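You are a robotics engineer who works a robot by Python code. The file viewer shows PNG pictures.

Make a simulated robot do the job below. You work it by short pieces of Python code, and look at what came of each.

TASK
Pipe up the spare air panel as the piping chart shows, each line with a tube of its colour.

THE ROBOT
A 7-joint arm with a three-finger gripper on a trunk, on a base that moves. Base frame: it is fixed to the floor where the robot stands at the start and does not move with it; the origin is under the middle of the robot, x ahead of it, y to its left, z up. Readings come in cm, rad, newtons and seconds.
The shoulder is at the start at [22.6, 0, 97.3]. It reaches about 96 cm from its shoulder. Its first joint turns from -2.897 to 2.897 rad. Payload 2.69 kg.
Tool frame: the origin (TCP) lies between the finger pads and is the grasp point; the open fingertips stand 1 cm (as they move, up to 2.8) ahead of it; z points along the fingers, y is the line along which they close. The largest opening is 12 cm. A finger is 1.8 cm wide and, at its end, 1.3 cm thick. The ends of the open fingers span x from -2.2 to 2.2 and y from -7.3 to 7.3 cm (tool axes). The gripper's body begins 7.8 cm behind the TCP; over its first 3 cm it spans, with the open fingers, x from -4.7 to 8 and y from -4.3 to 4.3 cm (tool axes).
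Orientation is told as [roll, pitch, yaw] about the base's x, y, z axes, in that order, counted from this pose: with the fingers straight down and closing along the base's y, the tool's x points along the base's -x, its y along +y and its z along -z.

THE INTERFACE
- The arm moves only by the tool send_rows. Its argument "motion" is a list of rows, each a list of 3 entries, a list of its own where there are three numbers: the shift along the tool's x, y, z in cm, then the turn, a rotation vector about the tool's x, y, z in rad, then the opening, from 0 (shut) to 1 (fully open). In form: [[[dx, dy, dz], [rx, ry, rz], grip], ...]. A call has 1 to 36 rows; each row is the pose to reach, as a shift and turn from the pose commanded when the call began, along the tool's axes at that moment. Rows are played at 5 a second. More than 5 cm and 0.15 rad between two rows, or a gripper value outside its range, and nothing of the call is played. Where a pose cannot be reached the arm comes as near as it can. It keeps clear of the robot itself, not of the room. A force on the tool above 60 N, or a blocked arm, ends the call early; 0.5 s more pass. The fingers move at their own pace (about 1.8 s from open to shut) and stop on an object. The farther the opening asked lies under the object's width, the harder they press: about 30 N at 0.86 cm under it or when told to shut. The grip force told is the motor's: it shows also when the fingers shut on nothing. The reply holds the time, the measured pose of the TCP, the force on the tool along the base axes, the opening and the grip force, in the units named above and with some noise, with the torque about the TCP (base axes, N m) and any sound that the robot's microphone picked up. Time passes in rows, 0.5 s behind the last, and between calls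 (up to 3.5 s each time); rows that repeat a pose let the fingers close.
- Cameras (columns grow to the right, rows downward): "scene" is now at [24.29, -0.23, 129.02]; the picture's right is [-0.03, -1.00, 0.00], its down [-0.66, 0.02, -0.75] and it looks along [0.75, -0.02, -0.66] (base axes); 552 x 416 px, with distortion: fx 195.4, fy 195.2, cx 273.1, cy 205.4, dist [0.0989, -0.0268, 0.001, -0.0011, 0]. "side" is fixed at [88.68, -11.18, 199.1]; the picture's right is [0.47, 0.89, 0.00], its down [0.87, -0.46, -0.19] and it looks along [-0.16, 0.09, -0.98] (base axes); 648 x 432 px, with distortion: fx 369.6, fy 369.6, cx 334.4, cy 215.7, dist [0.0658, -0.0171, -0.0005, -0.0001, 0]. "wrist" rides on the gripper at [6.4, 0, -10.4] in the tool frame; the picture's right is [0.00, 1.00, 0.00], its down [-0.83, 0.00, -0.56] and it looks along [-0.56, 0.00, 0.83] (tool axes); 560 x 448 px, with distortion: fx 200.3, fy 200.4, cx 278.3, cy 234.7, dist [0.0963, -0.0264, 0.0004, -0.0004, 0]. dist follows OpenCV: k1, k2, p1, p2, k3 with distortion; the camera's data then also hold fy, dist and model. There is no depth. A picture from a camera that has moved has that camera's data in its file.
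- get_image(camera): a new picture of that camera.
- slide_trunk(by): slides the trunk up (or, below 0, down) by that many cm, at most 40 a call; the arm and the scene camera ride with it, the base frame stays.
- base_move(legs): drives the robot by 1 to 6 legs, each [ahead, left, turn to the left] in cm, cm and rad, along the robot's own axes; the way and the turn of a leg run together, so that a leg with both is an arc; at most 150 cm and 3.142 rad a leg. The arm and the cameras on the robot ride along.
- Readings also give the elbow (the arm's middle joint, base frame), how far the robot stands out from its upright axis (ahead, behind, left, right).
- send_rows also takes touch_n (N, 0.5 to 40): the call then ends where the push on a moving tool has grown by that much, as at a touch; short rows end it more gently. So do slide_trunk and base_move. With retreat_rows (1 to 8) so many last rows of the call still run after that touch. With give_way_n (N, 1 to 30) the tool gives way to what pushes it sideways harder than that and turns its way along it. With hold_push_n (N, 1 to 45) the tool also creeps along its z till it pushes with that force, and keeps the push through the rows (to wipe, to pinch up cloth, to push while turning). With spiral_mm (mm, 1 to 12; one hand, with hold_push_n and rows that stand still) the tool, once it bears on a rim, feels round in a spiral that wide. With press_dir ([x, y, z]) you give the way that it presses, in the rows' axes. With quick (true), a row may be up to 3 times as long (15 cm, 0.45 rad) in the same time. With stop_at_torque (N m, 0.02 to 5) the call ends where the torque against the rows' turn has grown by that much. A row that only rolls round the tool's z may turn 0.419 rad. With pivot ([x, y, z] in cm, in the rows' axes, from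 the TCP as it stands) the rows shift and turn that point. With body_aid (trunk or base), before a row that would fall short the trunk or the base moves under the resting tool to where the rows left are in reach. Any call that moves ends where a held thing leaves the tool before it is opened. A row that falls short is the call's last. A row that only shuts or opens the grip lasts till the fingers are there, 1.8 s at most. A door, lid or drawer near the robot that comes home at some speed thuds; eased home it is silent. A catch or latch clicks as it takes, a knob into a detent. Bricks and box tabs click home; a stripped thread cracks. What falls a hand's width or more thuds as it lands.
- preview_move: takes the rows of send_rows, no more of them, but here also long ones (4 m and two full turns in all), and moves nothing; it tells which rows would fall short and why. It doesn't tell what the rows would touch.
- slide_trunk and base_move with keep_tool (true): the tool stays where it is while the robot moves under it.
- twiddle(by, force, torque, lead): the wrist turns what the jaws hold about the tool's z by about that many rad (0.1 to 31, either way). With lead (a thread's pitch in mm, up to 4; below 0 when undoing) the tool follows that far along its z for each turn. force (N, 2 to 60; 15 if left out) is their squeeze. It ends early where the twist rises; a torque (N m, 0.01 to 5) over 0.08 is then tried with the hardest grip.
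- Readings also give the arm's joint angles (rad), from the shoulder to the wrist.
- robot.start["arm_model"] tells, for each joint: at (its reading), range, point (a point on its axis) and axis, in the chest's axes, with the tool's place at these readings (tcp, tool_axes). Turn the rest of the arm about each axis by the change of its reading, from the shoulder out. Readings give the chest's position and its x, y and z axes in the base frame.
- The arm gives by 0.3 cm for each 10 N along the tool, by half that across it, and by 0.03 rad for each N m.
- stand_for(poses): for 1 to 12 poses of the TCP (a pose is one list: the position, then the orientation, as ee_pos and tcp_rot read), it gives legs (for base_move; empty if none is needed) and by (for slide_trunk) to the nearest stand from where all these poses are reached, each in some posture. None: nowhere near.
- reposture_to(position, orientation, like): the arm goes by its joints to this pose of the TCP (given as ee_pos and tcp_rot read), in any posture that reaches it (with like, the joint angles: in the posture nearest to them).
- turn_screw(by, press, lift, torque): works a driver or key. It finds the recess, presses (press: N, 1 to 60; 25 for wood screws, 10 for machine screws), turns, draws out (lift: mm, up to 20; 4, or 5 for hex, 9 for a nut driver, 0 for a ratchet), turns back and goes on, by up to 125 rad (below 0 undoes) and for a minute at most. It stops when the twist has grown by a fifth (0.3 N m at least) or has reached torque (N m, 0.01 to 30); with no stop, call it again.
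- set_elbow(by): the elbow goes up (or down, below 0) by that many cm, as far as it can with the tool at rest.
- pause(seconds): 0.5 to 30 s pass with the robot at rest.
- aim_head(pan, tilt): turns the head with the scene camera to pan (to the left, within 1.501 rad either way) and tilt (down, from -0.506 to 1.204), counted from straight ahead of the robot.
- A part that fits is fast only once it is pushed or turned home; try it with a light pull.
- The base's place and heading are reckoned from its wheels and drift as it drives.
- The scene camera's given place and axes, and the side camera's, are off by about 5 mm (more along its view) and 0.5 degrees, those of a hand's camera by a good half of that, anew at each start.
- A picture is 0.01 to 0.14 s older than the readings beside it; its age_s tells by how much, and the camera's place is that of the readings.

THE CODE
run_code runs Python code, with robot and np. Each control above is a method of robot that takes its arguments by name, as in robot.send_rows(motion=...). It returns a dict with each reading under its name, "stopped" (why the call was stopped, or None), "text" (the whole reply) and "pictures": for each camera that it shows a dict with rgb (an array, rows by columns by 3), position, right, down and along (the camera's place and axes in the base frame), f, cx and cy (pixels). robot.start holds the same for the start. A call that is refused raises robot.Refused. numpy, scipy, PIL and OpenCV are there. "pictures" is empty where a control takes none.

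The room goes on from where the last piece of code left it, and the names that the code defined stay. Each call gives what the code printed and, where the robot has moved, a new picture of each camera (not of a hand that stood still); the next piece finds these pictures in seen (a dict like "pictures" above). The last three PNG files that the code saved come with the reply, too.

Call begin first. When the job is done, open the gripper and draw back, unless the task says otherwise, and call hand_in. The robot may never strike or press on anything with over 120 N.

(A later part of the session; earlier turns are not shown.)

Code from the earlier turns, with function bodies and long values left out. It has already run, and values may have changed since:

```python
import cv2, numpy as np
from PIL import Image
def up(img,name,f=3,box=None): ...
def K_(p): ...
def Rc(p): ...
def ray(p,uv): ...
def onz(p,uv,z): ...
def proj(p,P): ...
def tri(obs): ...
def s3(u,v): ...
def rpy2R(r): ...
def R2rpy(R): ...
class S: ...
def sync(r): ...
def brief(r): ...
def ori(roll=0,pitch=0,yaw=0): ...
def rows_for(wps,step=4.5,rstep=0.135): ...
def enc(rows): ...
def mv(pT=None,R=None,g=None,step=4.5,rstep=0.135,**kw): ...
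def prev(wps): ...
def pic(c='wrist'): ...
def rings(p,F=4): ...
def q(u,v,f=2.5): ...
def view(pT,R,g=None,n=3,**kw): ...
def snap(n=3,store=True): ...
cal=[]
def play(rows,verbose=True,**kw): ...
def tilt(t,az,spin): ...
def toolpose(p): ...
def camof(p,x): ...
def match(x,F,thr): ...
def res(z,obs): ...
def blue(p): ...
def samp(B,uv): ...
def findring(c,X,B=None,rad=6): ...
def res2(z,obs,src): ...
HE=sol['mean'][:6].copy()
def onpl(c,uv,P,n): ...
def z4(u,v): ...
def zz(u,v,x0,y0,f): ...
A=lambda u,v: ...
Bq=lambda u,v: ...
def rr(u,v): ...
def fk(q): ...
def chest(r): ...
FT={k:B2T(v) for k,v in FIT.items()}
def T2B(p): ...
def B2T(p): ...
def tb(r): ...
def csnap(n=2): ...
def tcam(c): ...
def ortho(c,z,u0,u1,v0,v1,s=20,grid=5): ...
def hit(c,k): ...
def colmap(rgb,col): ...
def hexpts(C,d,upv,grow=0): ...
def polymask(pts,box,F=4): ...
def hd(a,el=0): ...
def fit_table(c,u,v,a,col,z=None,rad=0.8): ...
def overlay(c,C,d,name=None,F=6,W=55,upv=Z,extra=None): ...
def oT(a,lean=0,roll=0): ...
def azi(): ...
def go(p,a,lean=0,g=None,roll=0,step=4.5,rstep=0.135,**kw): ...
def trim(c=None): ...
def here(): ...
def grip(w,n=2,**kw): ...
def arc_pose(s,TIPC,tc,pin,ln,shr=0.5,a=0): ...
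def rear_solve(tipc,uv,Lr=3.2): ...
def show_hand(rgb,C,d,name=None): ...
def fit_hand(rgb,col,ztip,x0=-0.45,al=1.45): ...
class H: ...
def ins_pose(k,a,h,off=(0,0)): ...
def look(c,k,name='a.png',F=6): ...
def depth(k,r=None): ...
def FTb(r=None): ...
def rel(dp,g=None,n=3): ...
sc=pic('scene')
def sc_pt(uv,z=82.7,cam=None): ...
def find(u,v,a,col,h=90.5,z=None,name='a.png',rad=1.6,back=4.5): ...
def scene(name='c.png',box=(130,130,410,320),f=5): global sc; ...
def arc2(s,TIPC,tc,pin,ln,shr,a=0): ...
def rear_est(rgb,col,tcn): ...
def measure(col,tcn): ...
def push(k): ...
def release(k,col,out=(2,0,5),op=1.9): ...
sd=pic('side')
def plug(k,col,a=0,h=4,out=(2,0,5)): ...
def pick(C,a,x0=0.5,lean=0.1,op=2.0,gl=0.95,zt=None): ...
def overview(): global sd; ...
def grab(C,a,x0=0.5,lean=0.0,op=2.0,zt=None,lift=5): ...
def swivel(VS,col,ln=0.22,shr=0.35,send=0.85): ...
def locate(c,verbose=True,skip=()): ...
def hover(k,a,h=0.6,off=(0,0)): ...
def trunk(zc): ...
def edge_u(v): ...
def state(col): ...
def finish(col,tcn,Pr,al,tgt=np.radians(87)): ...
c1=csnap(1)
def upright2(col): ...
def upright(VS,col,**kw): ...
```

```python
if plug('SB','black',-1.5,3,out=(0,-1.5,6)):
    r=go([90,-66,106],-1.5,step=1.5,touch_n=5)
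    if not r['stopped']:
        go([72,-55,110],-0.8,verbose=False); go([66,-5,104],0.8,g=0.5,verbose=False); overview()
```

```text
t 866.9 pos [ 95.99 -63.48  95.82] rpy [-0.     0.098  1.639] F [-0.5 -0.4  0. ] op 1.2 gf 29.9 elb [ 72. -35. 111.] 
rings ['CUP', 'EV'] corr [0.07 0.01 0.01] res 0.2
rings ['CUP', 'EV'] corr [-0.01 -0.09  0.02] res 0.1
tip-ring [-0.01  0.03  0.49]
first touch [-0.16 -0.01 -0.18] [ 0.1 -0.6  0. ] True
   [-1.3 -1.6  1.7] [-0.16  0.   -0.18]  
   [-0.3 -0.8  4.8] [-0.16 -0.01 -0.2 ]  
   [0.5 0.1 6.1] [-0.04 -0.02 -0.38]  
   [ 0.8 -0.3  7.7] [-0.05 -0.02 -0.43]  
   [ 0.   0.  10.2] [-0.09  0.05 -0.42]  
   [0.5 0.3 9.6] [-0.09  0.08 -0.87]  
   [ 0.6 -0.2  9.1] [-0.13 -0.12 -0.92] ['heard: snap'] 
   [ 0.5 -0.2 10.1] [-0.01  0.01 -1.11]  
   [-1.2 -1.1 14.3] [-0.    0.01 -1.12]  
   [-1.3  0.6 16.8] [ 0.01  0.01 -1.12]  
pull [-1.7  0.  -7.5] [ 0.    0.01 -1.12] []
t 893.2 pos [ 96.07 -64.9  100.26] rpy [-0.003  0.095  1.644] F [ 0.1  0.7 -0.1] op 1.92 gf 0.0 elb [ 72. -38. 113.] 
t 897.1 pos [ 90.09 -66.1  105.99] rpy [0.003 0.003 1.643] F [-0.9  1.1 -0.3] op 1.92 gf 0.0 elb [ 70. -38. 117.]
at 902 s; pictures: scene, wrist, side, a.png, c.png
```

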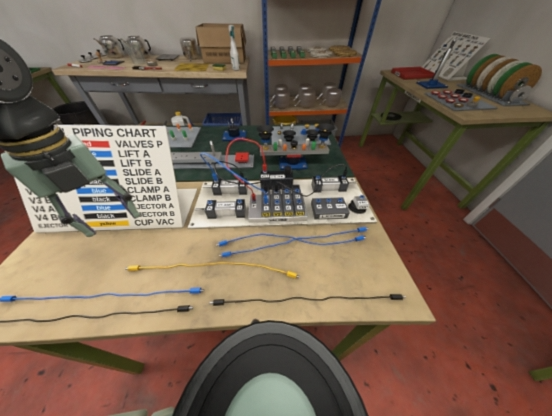

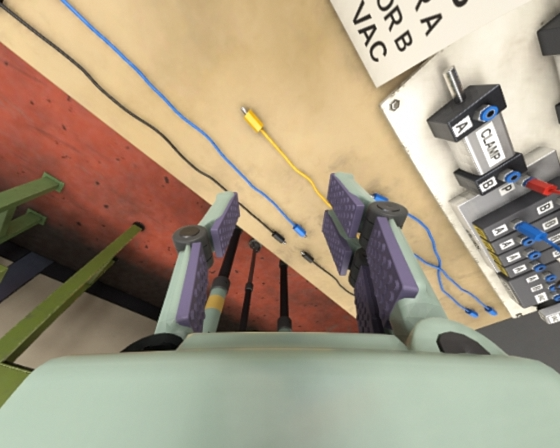

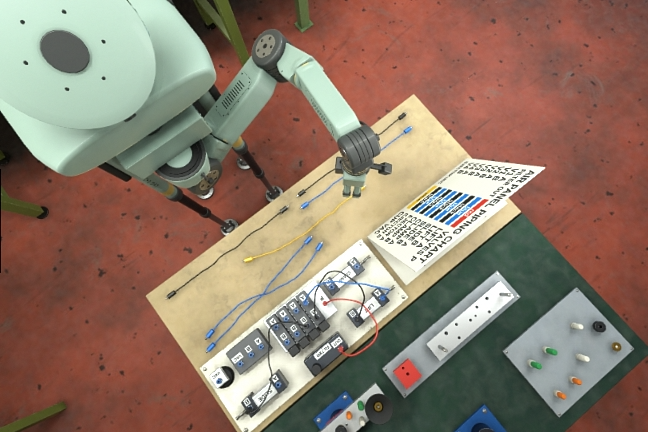

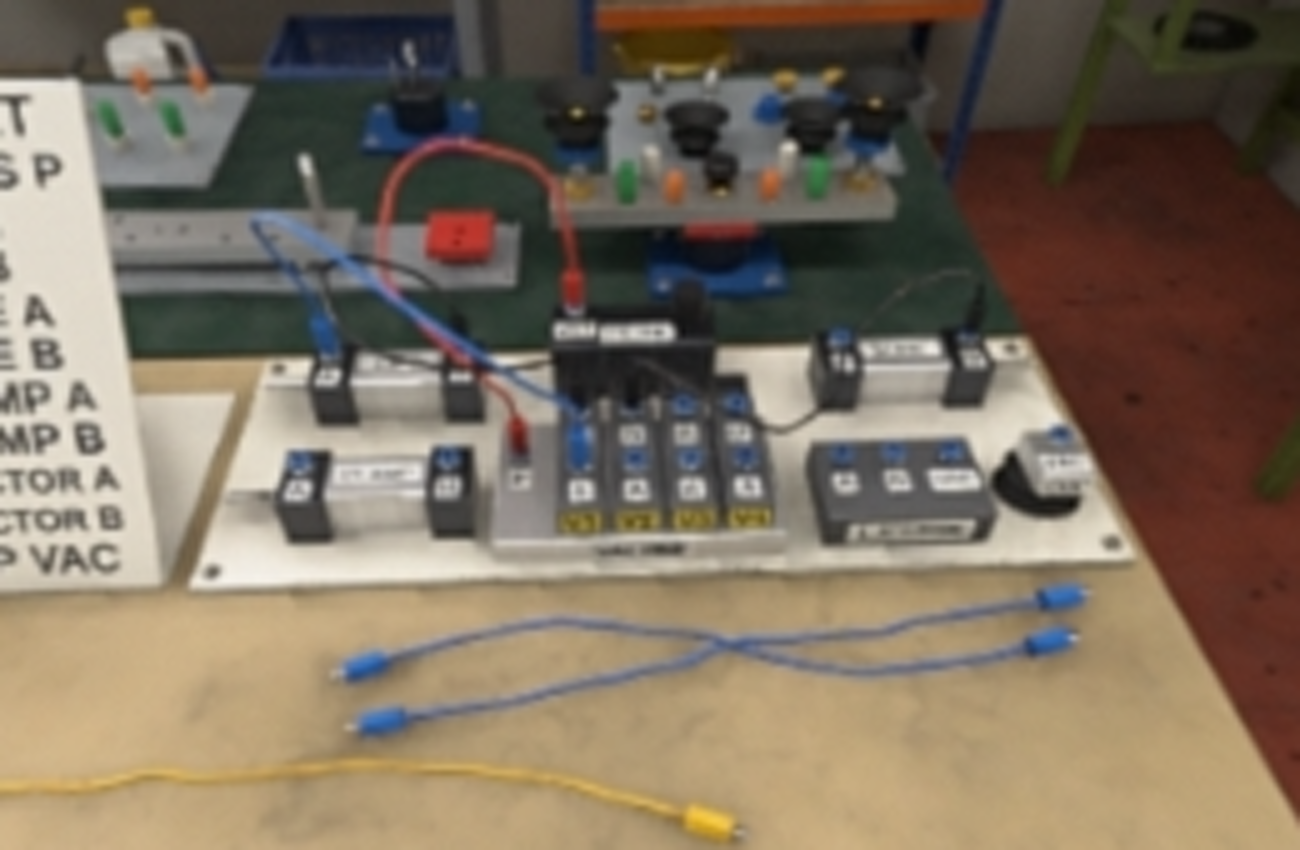

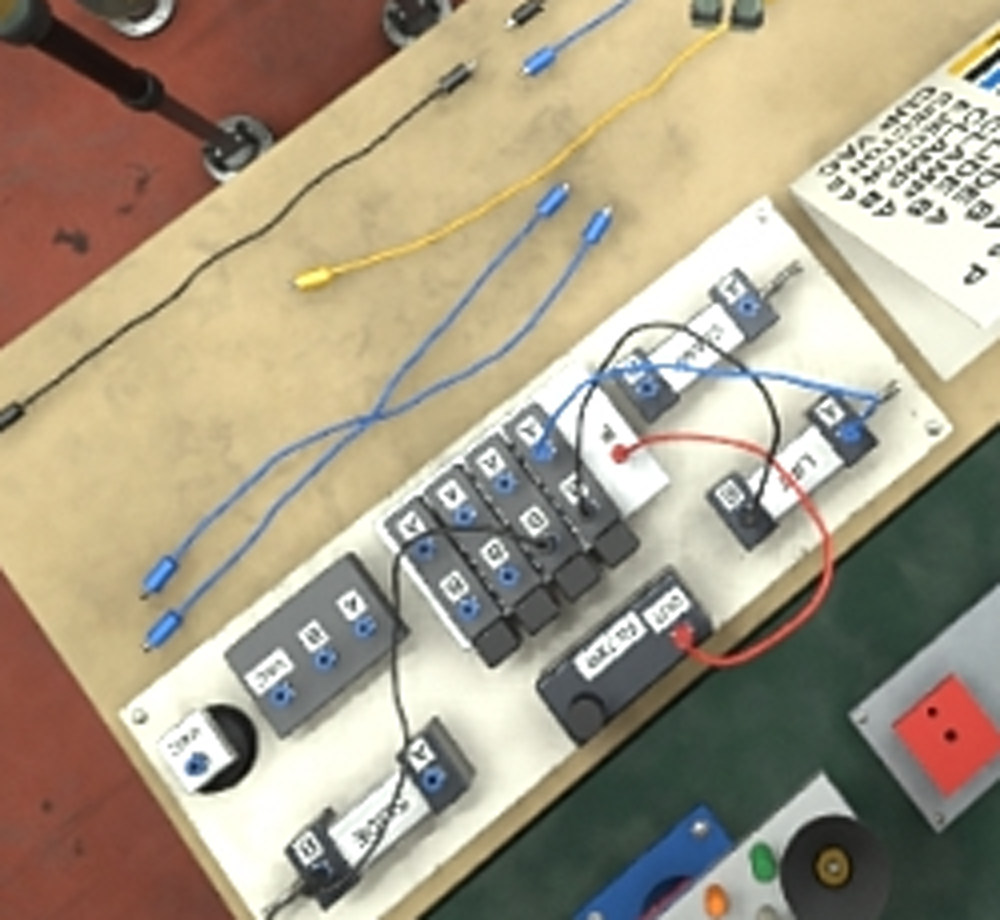

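```python
S=tcam(sd); SC=tcam(sc)
print(tri([(S,zz(398,560,170,190,4)),(SC,zz(775,432,150,110,5))]))
print(tri([(S,zz(588,717,170,190,4)),(SC,zz(690,290,150,110,5))]))
print(tri([(S,zz(433,779,170,190,4)),(SC,zz(841,335,150,110,5))]),FT['SA'])
print(tri([(S,(378,408)),(SC,zz(578,92,150,110,5))]))
ca=tcam(camof(cal[1],np.zeros(6))); cb=tcam(camof(cal[1],HE)); ortho(cb,91.5,92,106,-52,-32,40,2).save('a.png')
```

```text
(array([ 83.58253491, -48.25702588,  91.17154103]), [[1.3, -0.9], [1.3, -0.2]])
(array([ 99.89158472, -44.13126425,  90.72309152]), [[1.2, -1.0], [1.1, -0.2]])
(array([ 96.74037367, -55.30213407,  88.61384059]), [[1.3, -0.9], [1.1, -0.1]]) [ 96.18642382 -54.70178734  88.45535432]
(array([115.20807182, -36.10773588,  98.90595426]), [[1.6, -1.7], [1.4, -0.2]])
at 902 s; pictures: a.png
```

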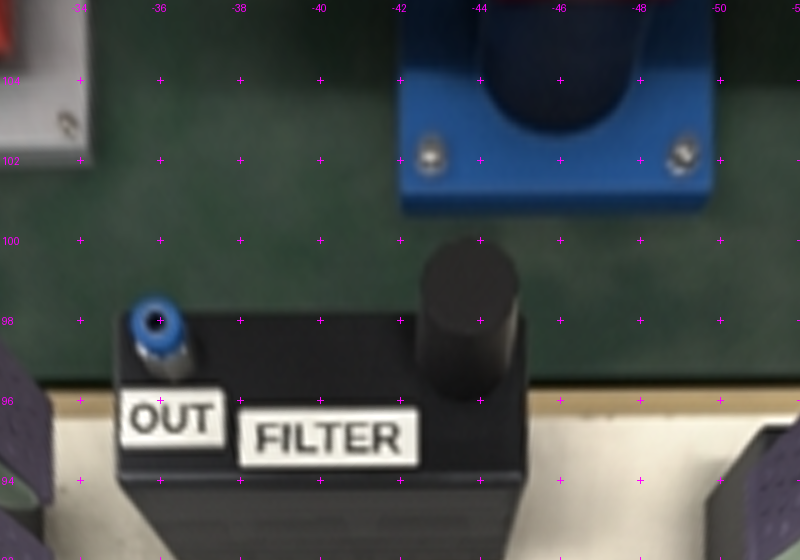

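```python
go([70,-45,100],0,0.2,g=0.0,verbose=False)
go([75,-50.2,91.2],0,0.45,step=2.5,verbose=False); robot.pause(seconds=0.6); trim(csnap(2))
go([76,-50.2,90.9],0,0.45,verbose=False); ims=[]
for u in(84,92,100):
    r=go([u,-50.2,90.9],0,0.45,step=0.5,touch_n=4); ims.append(pic()['rgb'][60:340,120:440])
    if r['stopped']: break
up(np.hstack(ims),'b.png',1.7); scene(box=(200,100,430,280),f=4)
```

```text
t 912.3 pos [ 84.05 -50.39  90.89] rpy [1.000e-03 4.560e-01 3.141e+00] F [-0.2 -0.4 -0.3] op 0.0 gf 23.6 elb [ 64. -15. 114.] 
t 916.1 pos [ 92.08 -50.42  90.92] rpy [1.000e-03 4.560e-01 3.141e+00] F [-0.6  0.5  0. ] op 0.0 gf 23.6 elb [ 66. -18. 112.] 
t 919.9 pos [100.06 -50.4   90.86] rpy [0.    0.454 3.141] F [-1.2 -0.5 -0.1] op 0.0 gf 22.8 elb [ 69. -21. 111.]
at 920 s; pictures: scene, wrist, side, b.png, c.png
```

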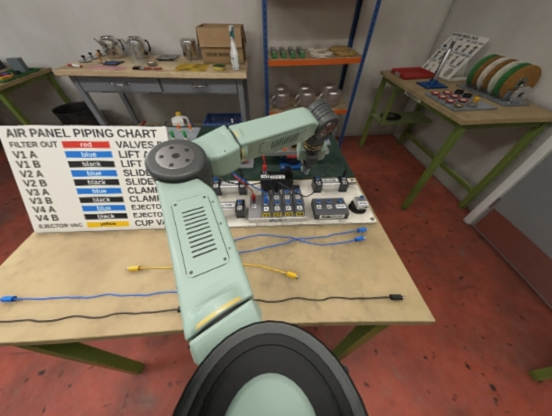

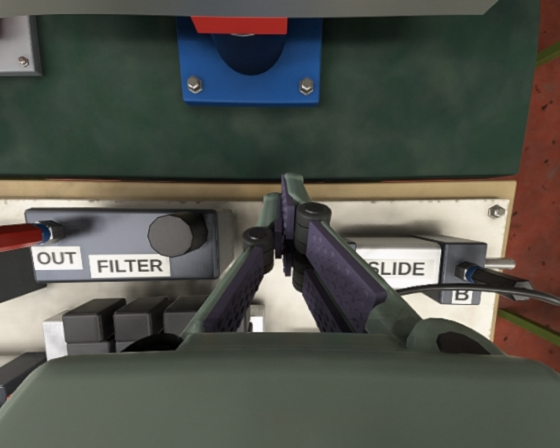

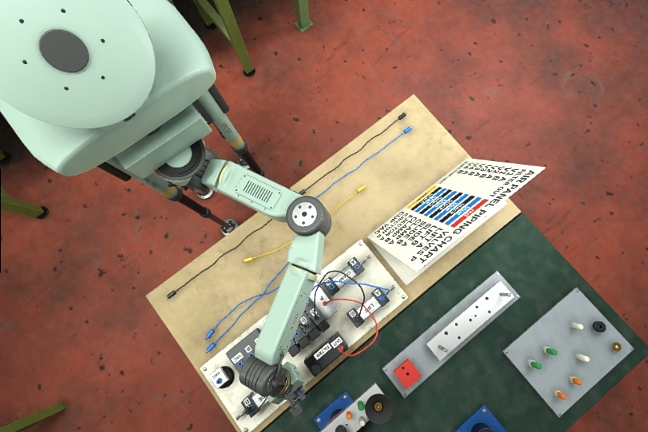

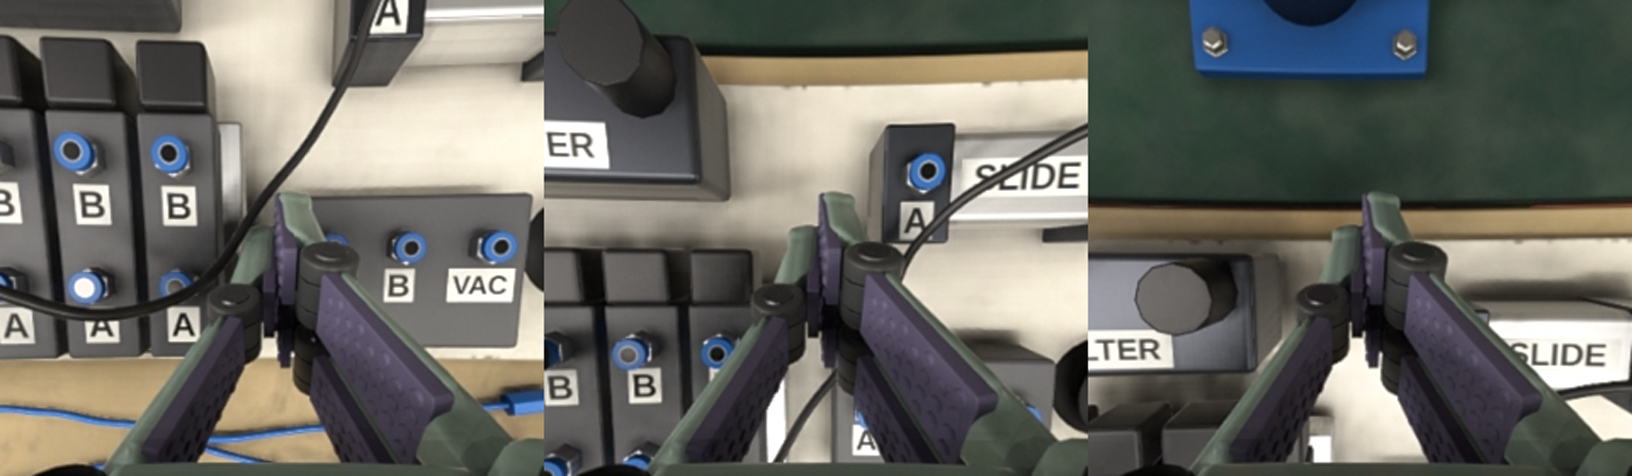

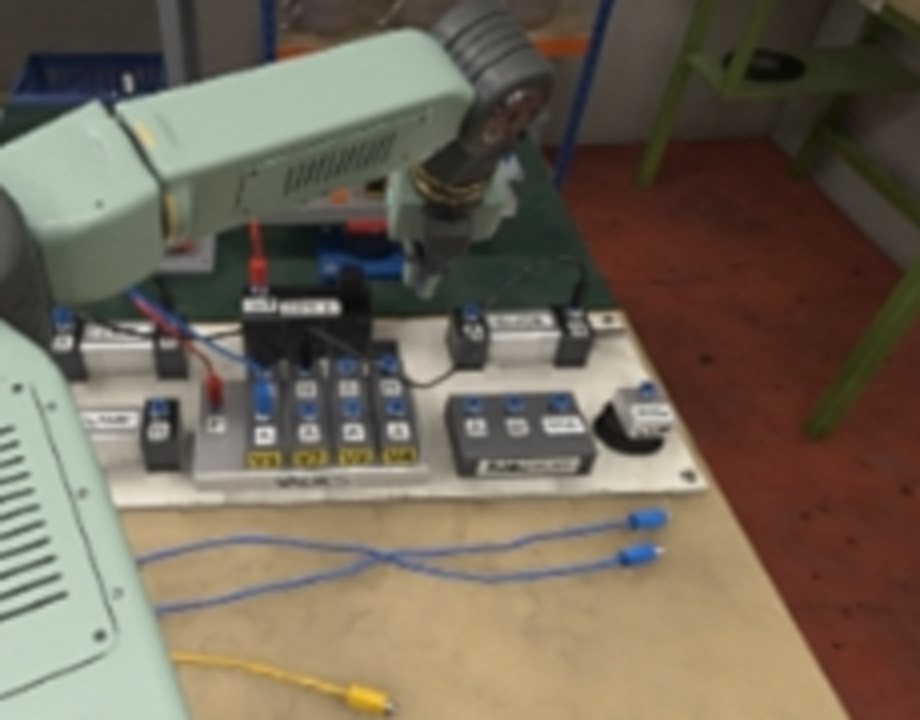

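```python
go([98,-50.2,101],0,0.45,step=1.5,touch_n=4,verbose=False)
go([90,-44,102],0,0.5,g=1.0,verbose=False); robot.pause(seconds=0.8); c1=locate(csnap(2))
go([82,-50,102],0,0.5,verbose=False); robot.pause(seconds=0.6); c2=locate(csnap(2))
go([94,-52,102],0,0.5,verbose=False); robot.pause(seconds=0.6); c3=locate(csnap(2))
ims=[]
for z_ in(88,90,92):
    ims.append(np.stack([ortho(c_,z_,79,100,-62,-36,20,0).mean(-1) for c_ in(c1,c2,c3)],-1).astype(np.uint8))
Image.fromarray(np.hstack(ims)).save('a.png')
```

```text
rings ['SA'] corr [ 0.03 -0.01  0.  ] res 0.0
rings ['SA', 'V4B', 'V3B'] corr [ 0.05 -0.03  0.  ] res 0.1
no rings
at 933 s; pictures: scene, wrist, side, a.png
```

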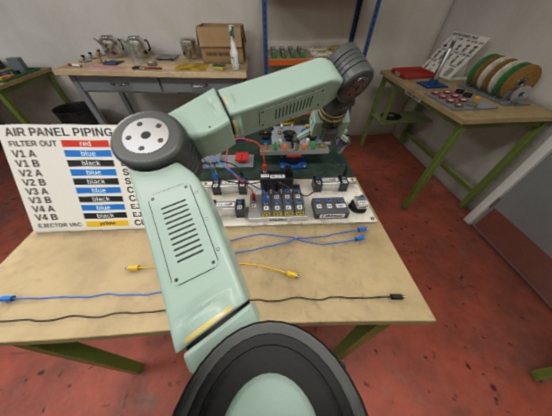

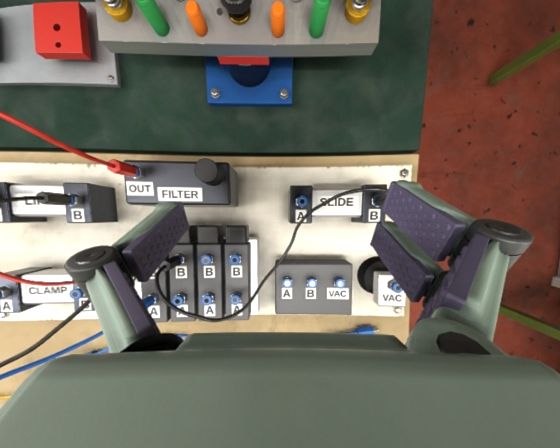

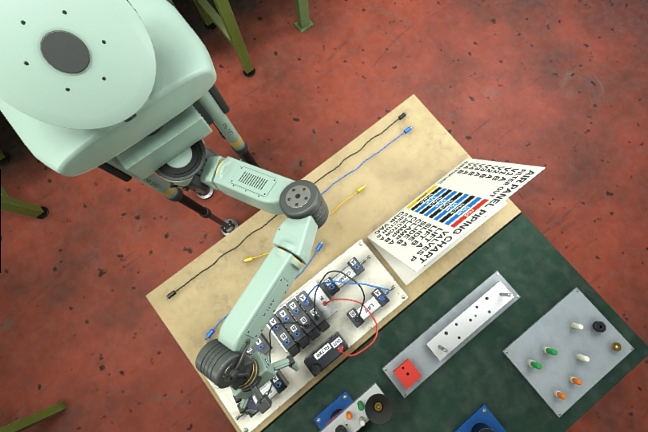

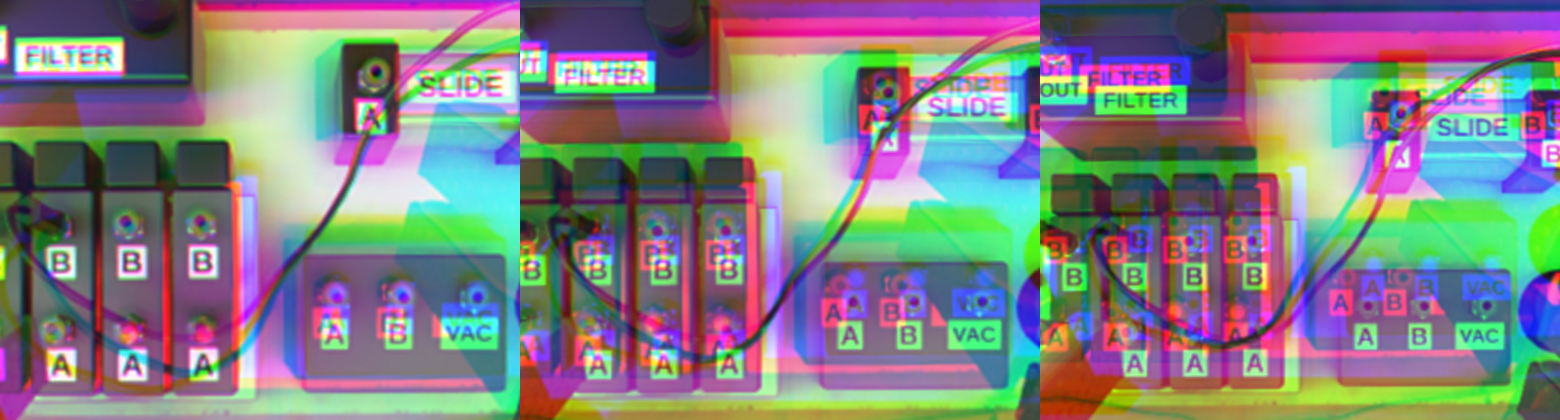

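```python
go([76,-46,99],0,0.15,g=0.0,verbose=False)
go([77.5,-46,92.6],0,0.15,step=1.5,verbose=False); robot.pause(seconds=0.6); trim(csnap(2)); ims=[]
for p in([82,-46,92.45],[87,-46.5,92.45],[93,-48.5,92.45],[101,-49.8,92.45]):
    r=go(p,0,0.15,step=0.5,touch_n=4); ims.append(pic()['rgb'][40:340,100:460])
    if r['stopped']: break
up(np.hstack(ims),'b.png',1.15); scene(box=(200,100,430,280),f=4)
```

```text
t 940.2 pos [ 81.95 -45.83  92.55] rpy [-0.005  0.152  3.139] F [ 0.  -0.4 -0.8] op 0.0 gf 24.7 elb [ 63. -13. 111.] 
t 942.8 pos [ 86.95 -46.45  92.61] rpy [-0.005  0.152  3.139] F [-0.4 -1.2 -0.7] op 0.0 gf 24.2 elb [ 65. -15. 111.] 
t 945.8 pos [ 92.94 -48.44  92.59] rpy [-0.005  0.152  3.141] F [ 0.6  0.8 -0.5] op 0.0 gf 24.5 elb [ 68. -20. 111.] 
t 949.8 pos [100.96 -49.64  92.55] rpy [-0.005  0.152  3.139] F [-0.8 -0.1  0.1] op 0.0 gf 24.8 elb [ 71. -26. 110.]
at 950 s; pictures: scene, wrist, side, b.png, c.png
```

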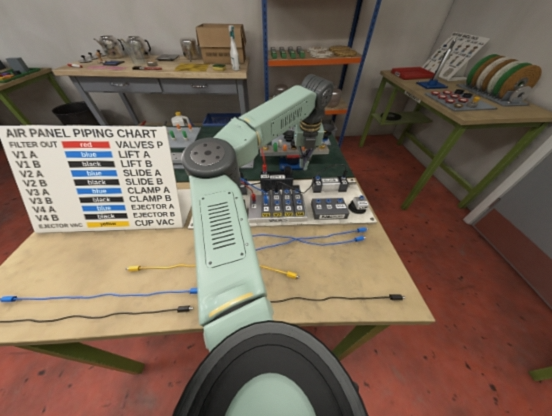

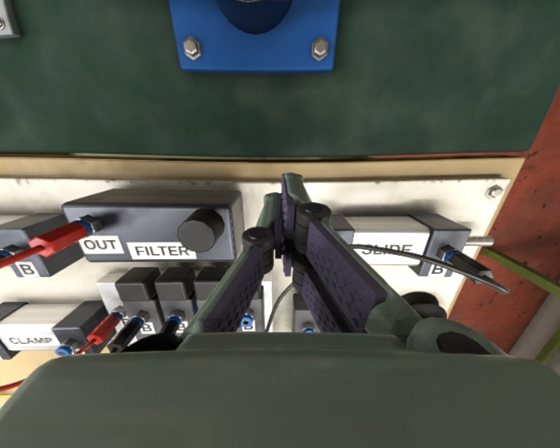

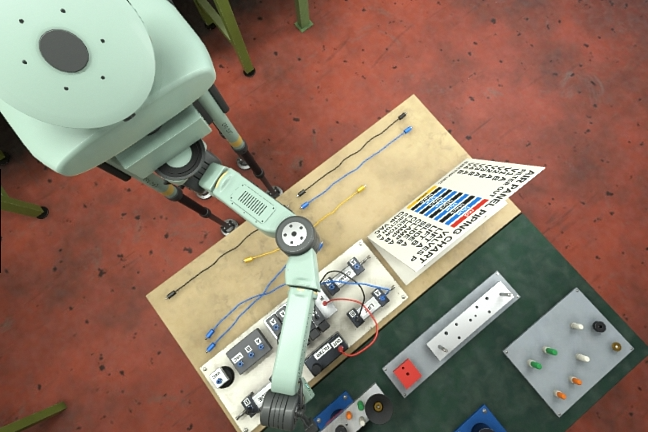

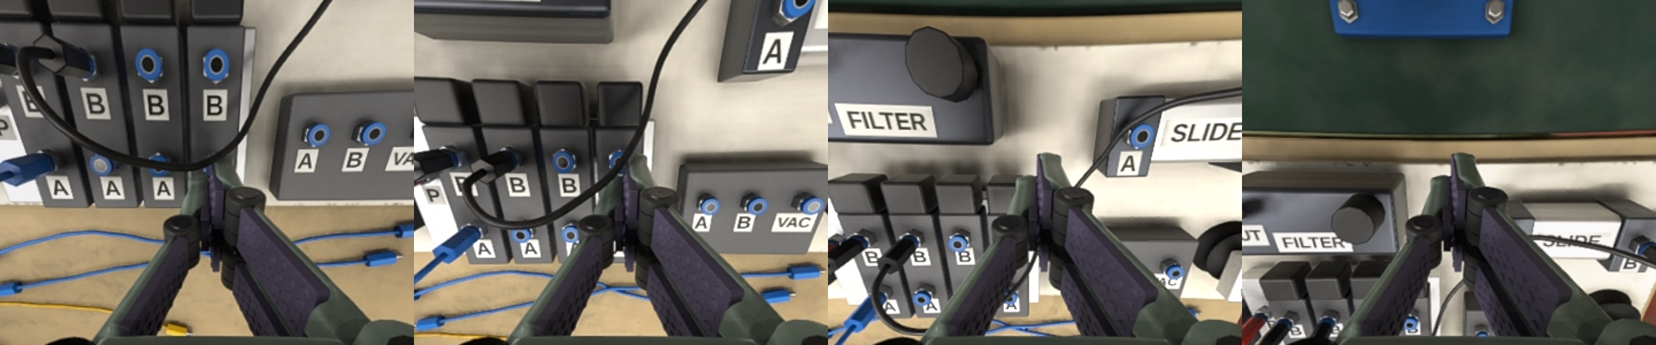

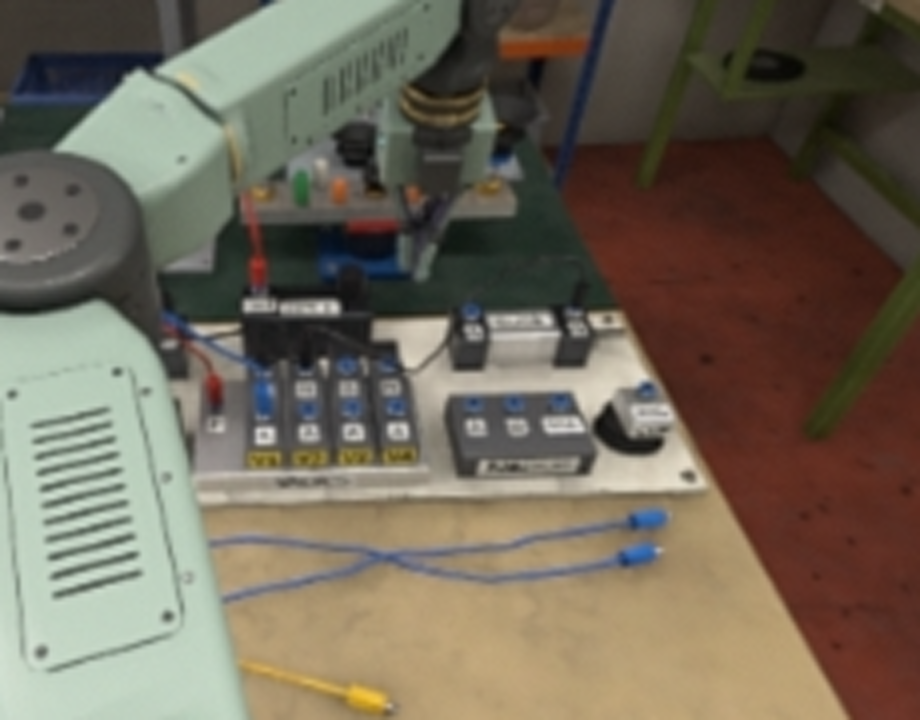

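```python
go([99,-50,101],0,0.15,step=1.5,touch_n=4,verbose=False)
go([84,-50,103],-1.4,0,g=0.4,verbose=False); robot.pause(seconds=0.8); c1=locate(csnap(2))
go([78,-42,101],-1.4,0,verbose=False); robot.pause(seconds=0.6); c2=locate(csnap(2))
go([84,-44,99],-1.4,0,verbose=False); robot.pause(seconds=0.6); c3=locate(csnap(2))
ims=[]
for z_ in(91,92.5,94):
    ims.append(np.stack([np.array(ortho(c_,z_,79,94,-54,-36,29,2)).mean(-1) for c_ in(c1,c2,c3)],-1).astype(np.uint8))
Image.fromarray(np.hstack(ims)).save('a.png')
```

```text
rings ['EV', 'EB', 'EA', 'SA'] corr [ 0.08 -0.01 -0.03] res 0.2
rings ['V4A', 'V3A', 'V4B', 'V3B'] corr [-0.03  0.03 -0.02] res 0.1
rings ['EA', 'V4A', 'V3A', 'V4B', 'V3B'] corr [-0.01 -0.03 -0.03] res 0.1
at 963 s; pictures: scene, wrist, side, a.png
```

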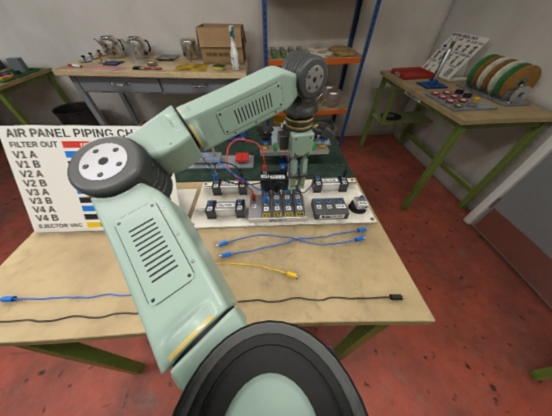

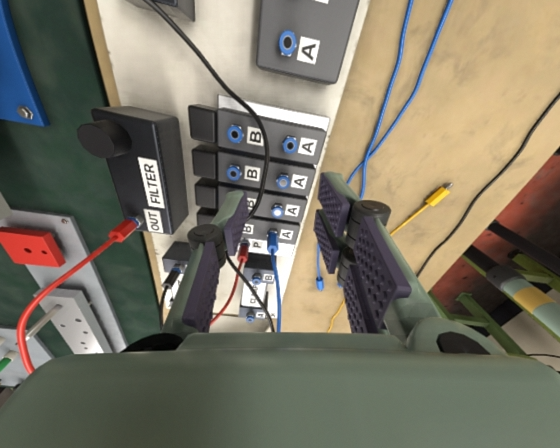

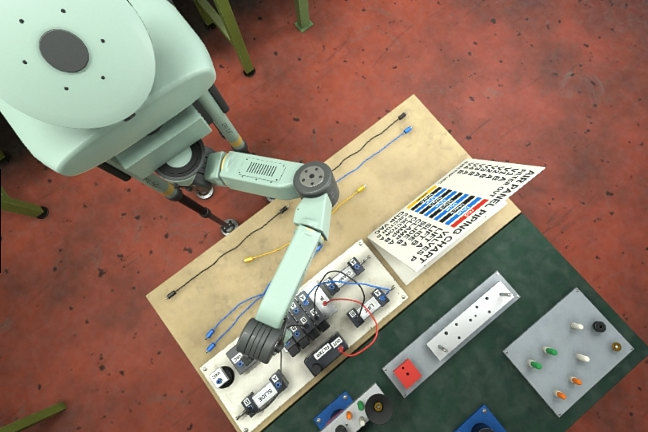

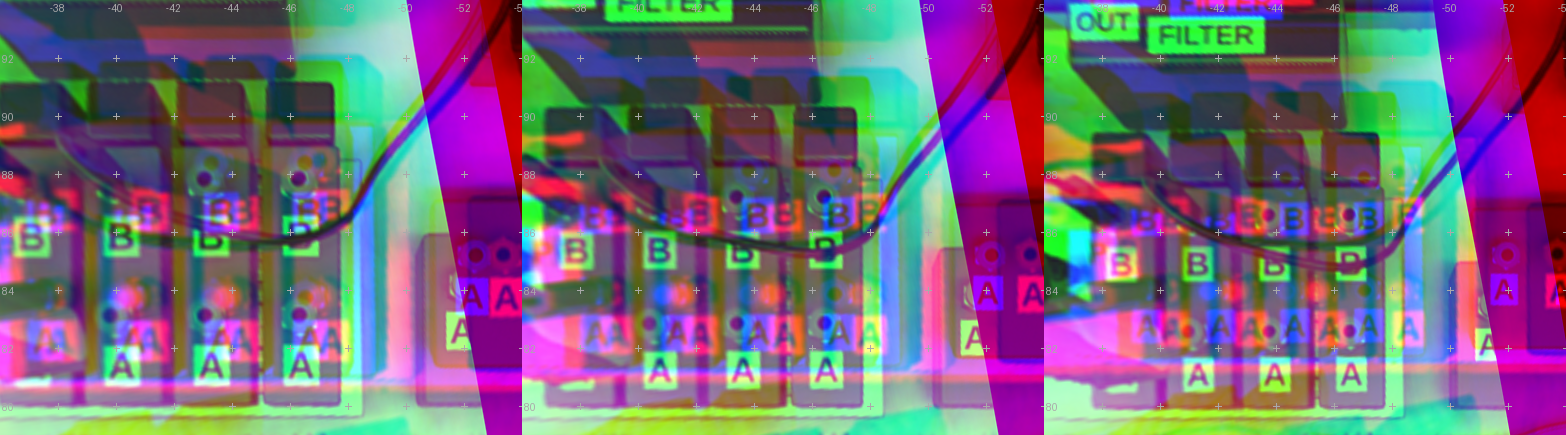

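```python
trim(c3)
go([85.7,-45.3,96.5],-1.57,0,g=3/12,verbose=False)
r=go([85.7,-45.3,92.6],-1.57,0,step=0.5,touch_n=4)
r=grip(0.22,4); ims=[pic()['rgb'][60:340,140:420]]
for p,a_ in(([87,-46.5,98],-1.5),([92,-48,101],-1.4),([99,-48.5,99],-1.3),([103,-49.5,95],-1.3)):
    r=go(p,a_,0,step=0.5,touch_n=4); ims.append(pic()['rgb'][60:340,140:420])
    if r['stopped']: break
up(np.hstack(ims),'b.png',1.2); scene(box=(200,100,430,280),f=4)
```

```text
t 966.1 pos [ 85.58 -45.51  92.47] rpy [ 0.002 -0.003  1.573] F [-0.3  0.2  0.7] op 3.03 gf 0.1 elb [ 66. -16. 110.] 
t 967.7 pos [ 85.58 -45.51  92.47] rpy [ 0.002 -0.003  1.573] F [0.2 0.8 0.1] op 0.22 gf 29.6 elb [ 66. -16. 110.] 
t 970.9 pos [ 87.03 -46.53  97.58] rpy [ 5.000e-03 -1.000e-03  1.636e+00] F [ 1.4  2.1 -2. ] op 0.22 gf 29.6 elb [ 66. -18. 113.] STOP stopped in row 12: the force on the tool changed by as much
at 971 s; pictures: scene, wrist, side, b.png, c.png
```

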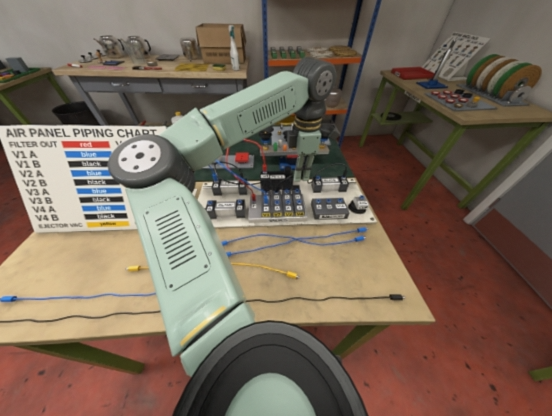

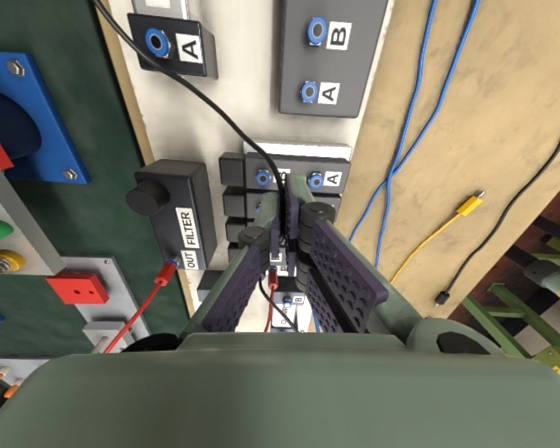

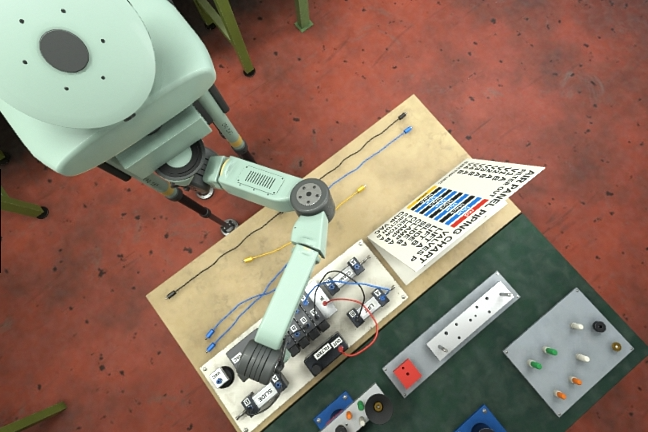

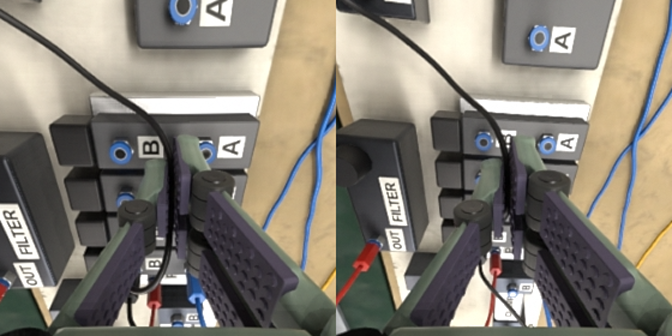

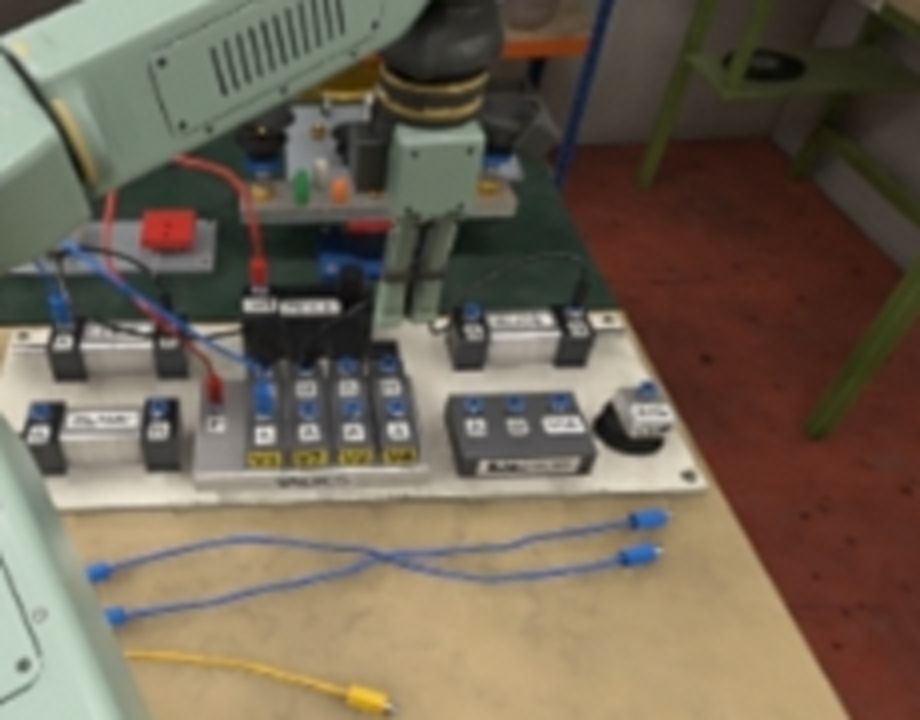

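```python
ims=[]
for p,a_ in(([88.5,-45,97.2],-1.45),([92,-44,97.0],-1.0),([95,-42.7,96.0],-0.55)):
    r=go(p,a_,0,step=0.4,rstep=0.06,touch_n=3.5); ims.append(pic()['rgb'][20:340,100:460])
    if r['stopped']: break
up(np.hstack(ims),'b.png',1.4); scene(box=(200,100,430,280),f=4)
```

```text
t 972.6 pos [ 88.31 -45.12  97.26] rpy [-0.009  0.002  1.693] F [ 0.3 -0.9  0.8] op 0.22 gf 30.4 elb [ 66. -17. 113.] 
t 975.1 pos [ 91.97 -43.94  97.12] rpy [-0.006  0.005  2.145] F [ 0.2 -0.2  0.5] op 0.22 gf 29.5 elb [ 67. -19. 113.] 
t 977.5 pos [ 94.99 -42.68  96.18] rpy [0.    0.004 2.594] F [-0.4 -0.2  0. ] op 0.22 gf 29.9 elb [ 68. -20. 114.]
at 978 s; pictures: scene, wrist, side, b.png, c.png
```

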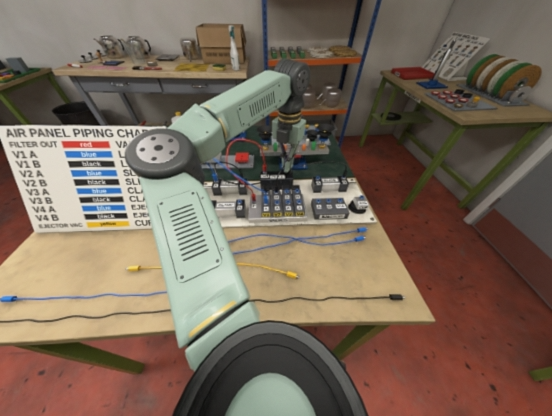

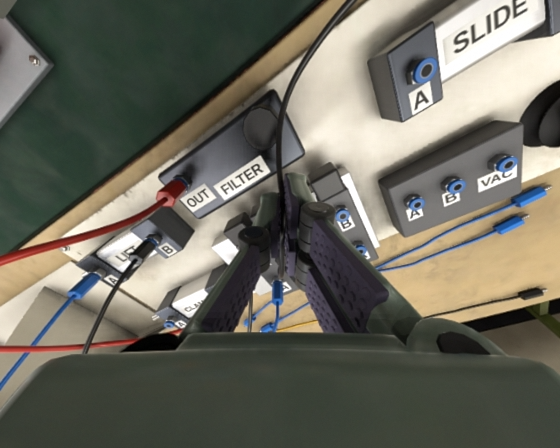

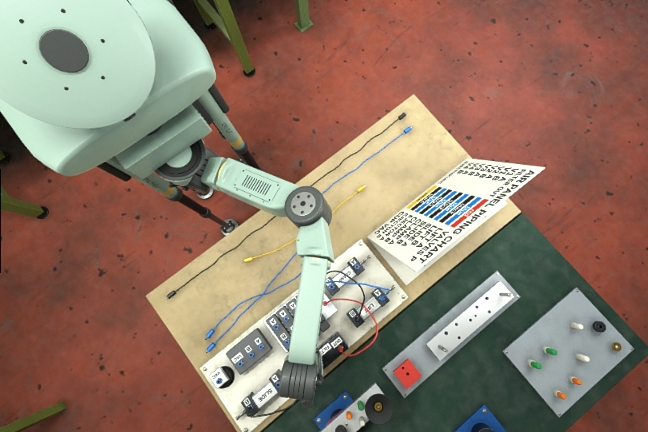

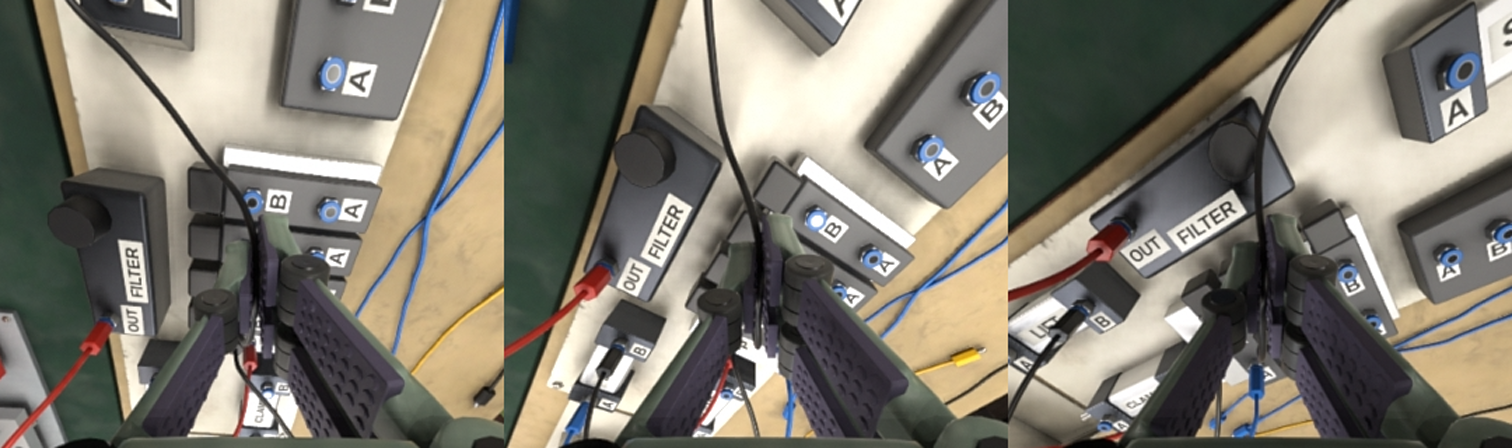

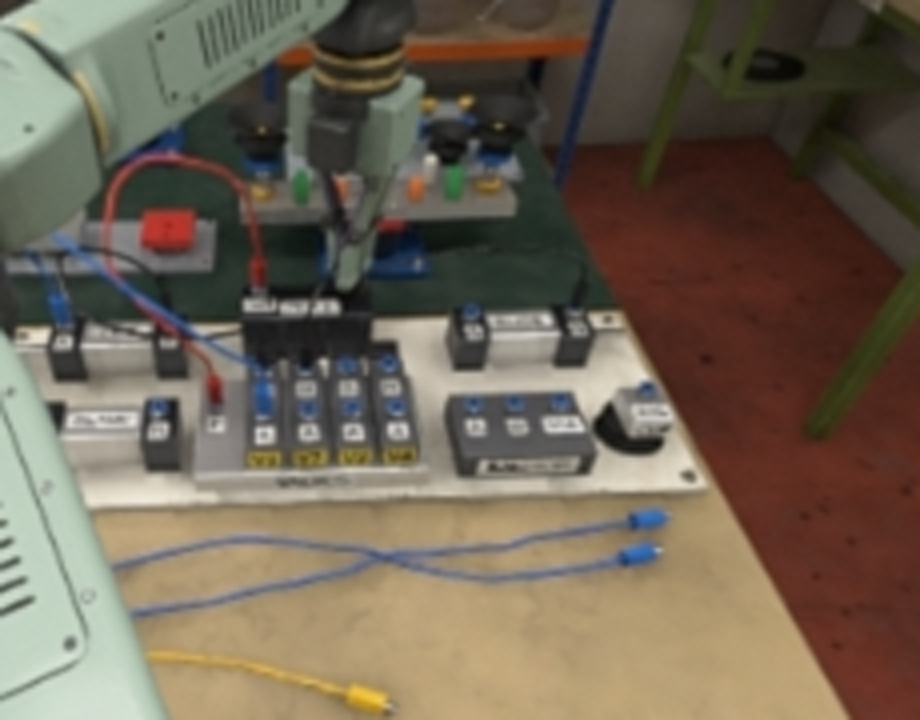

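```python
grip(2.5,4,verbose=False); robot.pause(seconds=1)
r=go([95,-42.7,103],-0.55,0,step=1,touch_n=4)
go([86,-48,106],0,0.4,g=1.0,verbose=False); robot.pause(seconds=1.5); c=csnap(1); up(c['rgb'],'b.png',2.6,(0,20,560,340))
```

```text
t 982.9 pos [ 94.89 -42.9  103.16] rpy [0.    0.006 2.594] F [ 0.4 -0.2  0.3] op 2.48 gf 0.0 elb [ 67. -22. 116.]
at 986 s; pictures: scene, wrist, side, b.png
```

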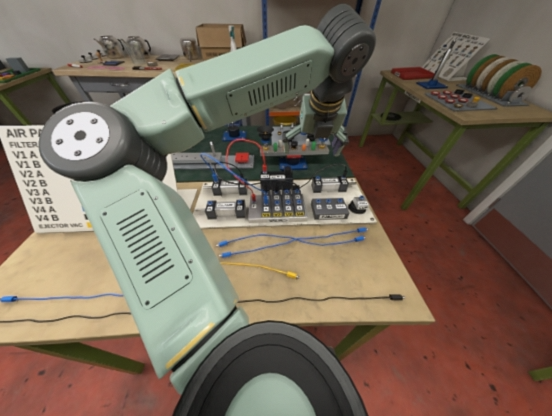

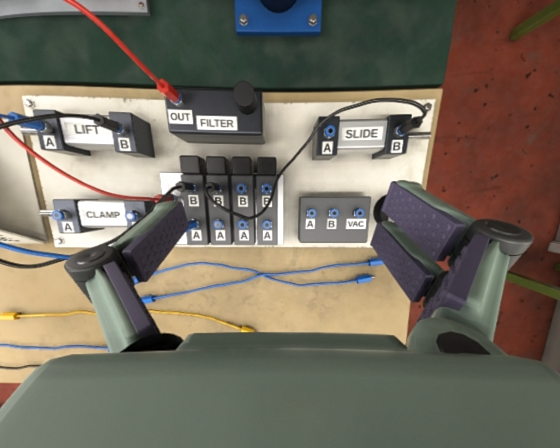

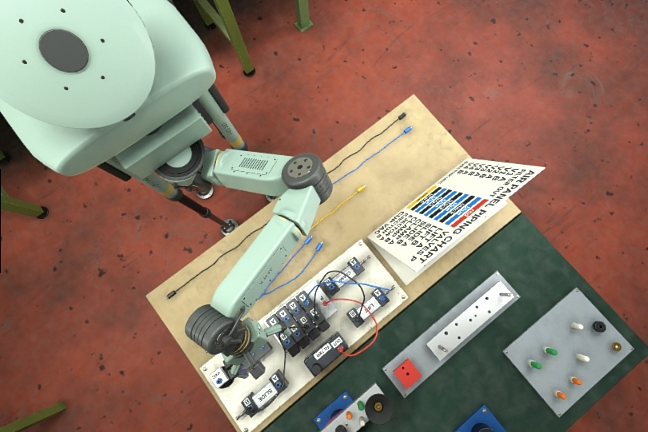

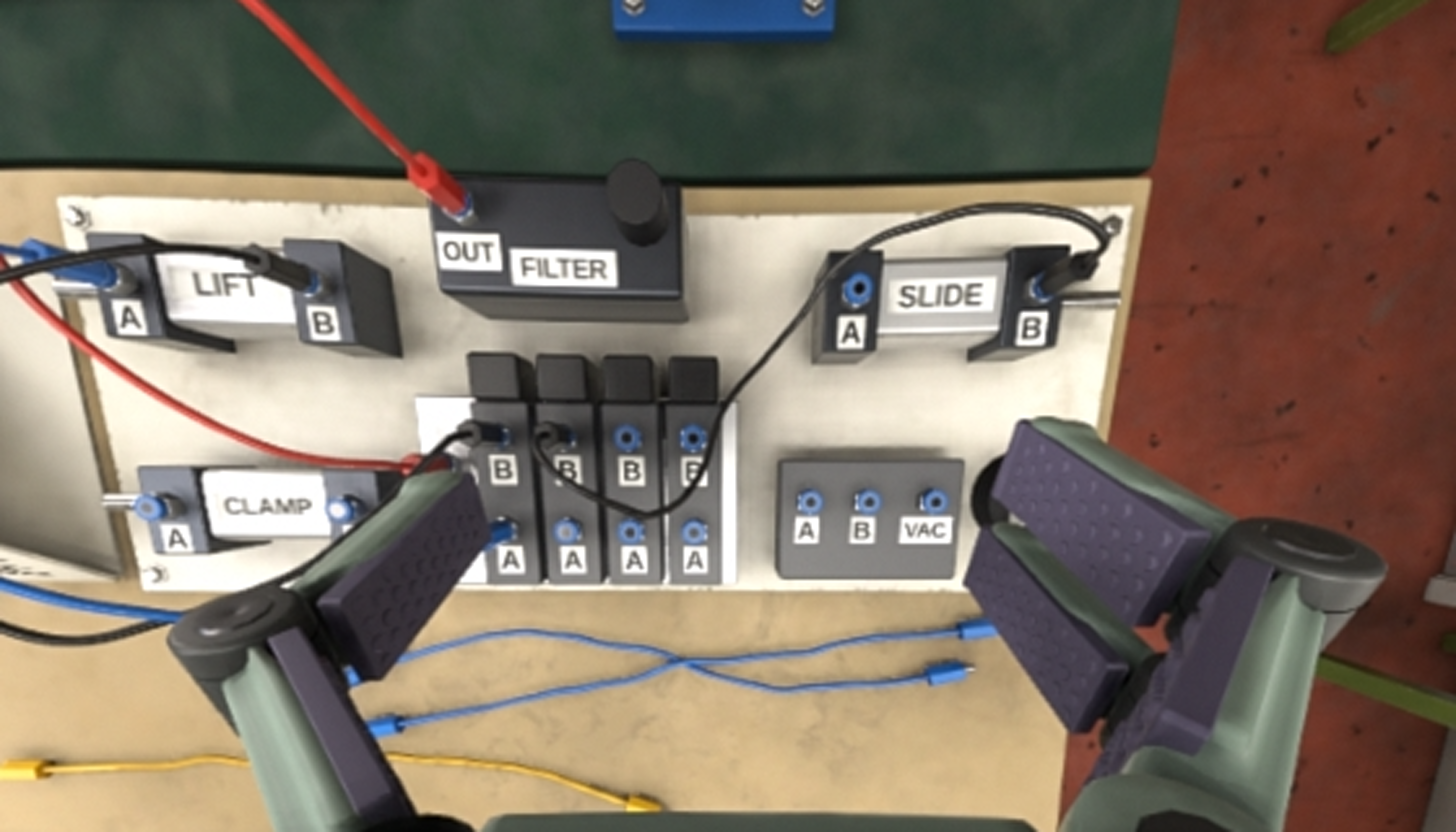

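```python
go([70,-30,108],0.5,0,verbose=False)
go([66,-6,100],1.57,0,g=0.5,verbose=False)
C,a=find(65.9,-0.2,1.57,'yellow',rad=0.8)
if grab(C,a,x0=0.5):
    go([70,-12,93],0.8,step=2.5,rstep=0.1,verbose=False)
    go([73,-20,89],0,step=2,rstep=0.1,verbose=False)
    ok=upright(-20,'yellow')
    scene(box=(130,130,430,320),f=4)
```

```text
sleeve [65.68 -0.19  1.57] score 0.71 q [-1.861, 1.747, 1.386, 2.03, 1.332, 1.653, -1.765]
table touch 0.01
in hand [0.66 0.14 2.33] open 1.39 gf 30.4
open 1.38
floor 0.09 wall -0.15 gf 10.2  F [-7.1 -0.7 -0.1] 1.18 F [-3.1  1.1  1.3] 1.26 F [-2.4  0.4  2. ] 1.26
tip [ 0.45 -0.01  4.6 ] rear [-0.59 -0.    1.57] al 71 g 4.2 F [-1.9 -0.4  4. ] 1.26
tip [-0.29 -0.02  3.92] rear [-0.8  -0.    0.76] al 81 g 4.6 F [-2.   0.5  9.1] 1.26
ztip 4.1 x -0.36 wall x -0.29 al 82.3 [3.7 3.5] open 1.26
tip [-0.29  0.    4.12] al 81.5 agree True
at 1041 s; pictures: scene, wrist, side, b.png, a.png, c.png
```

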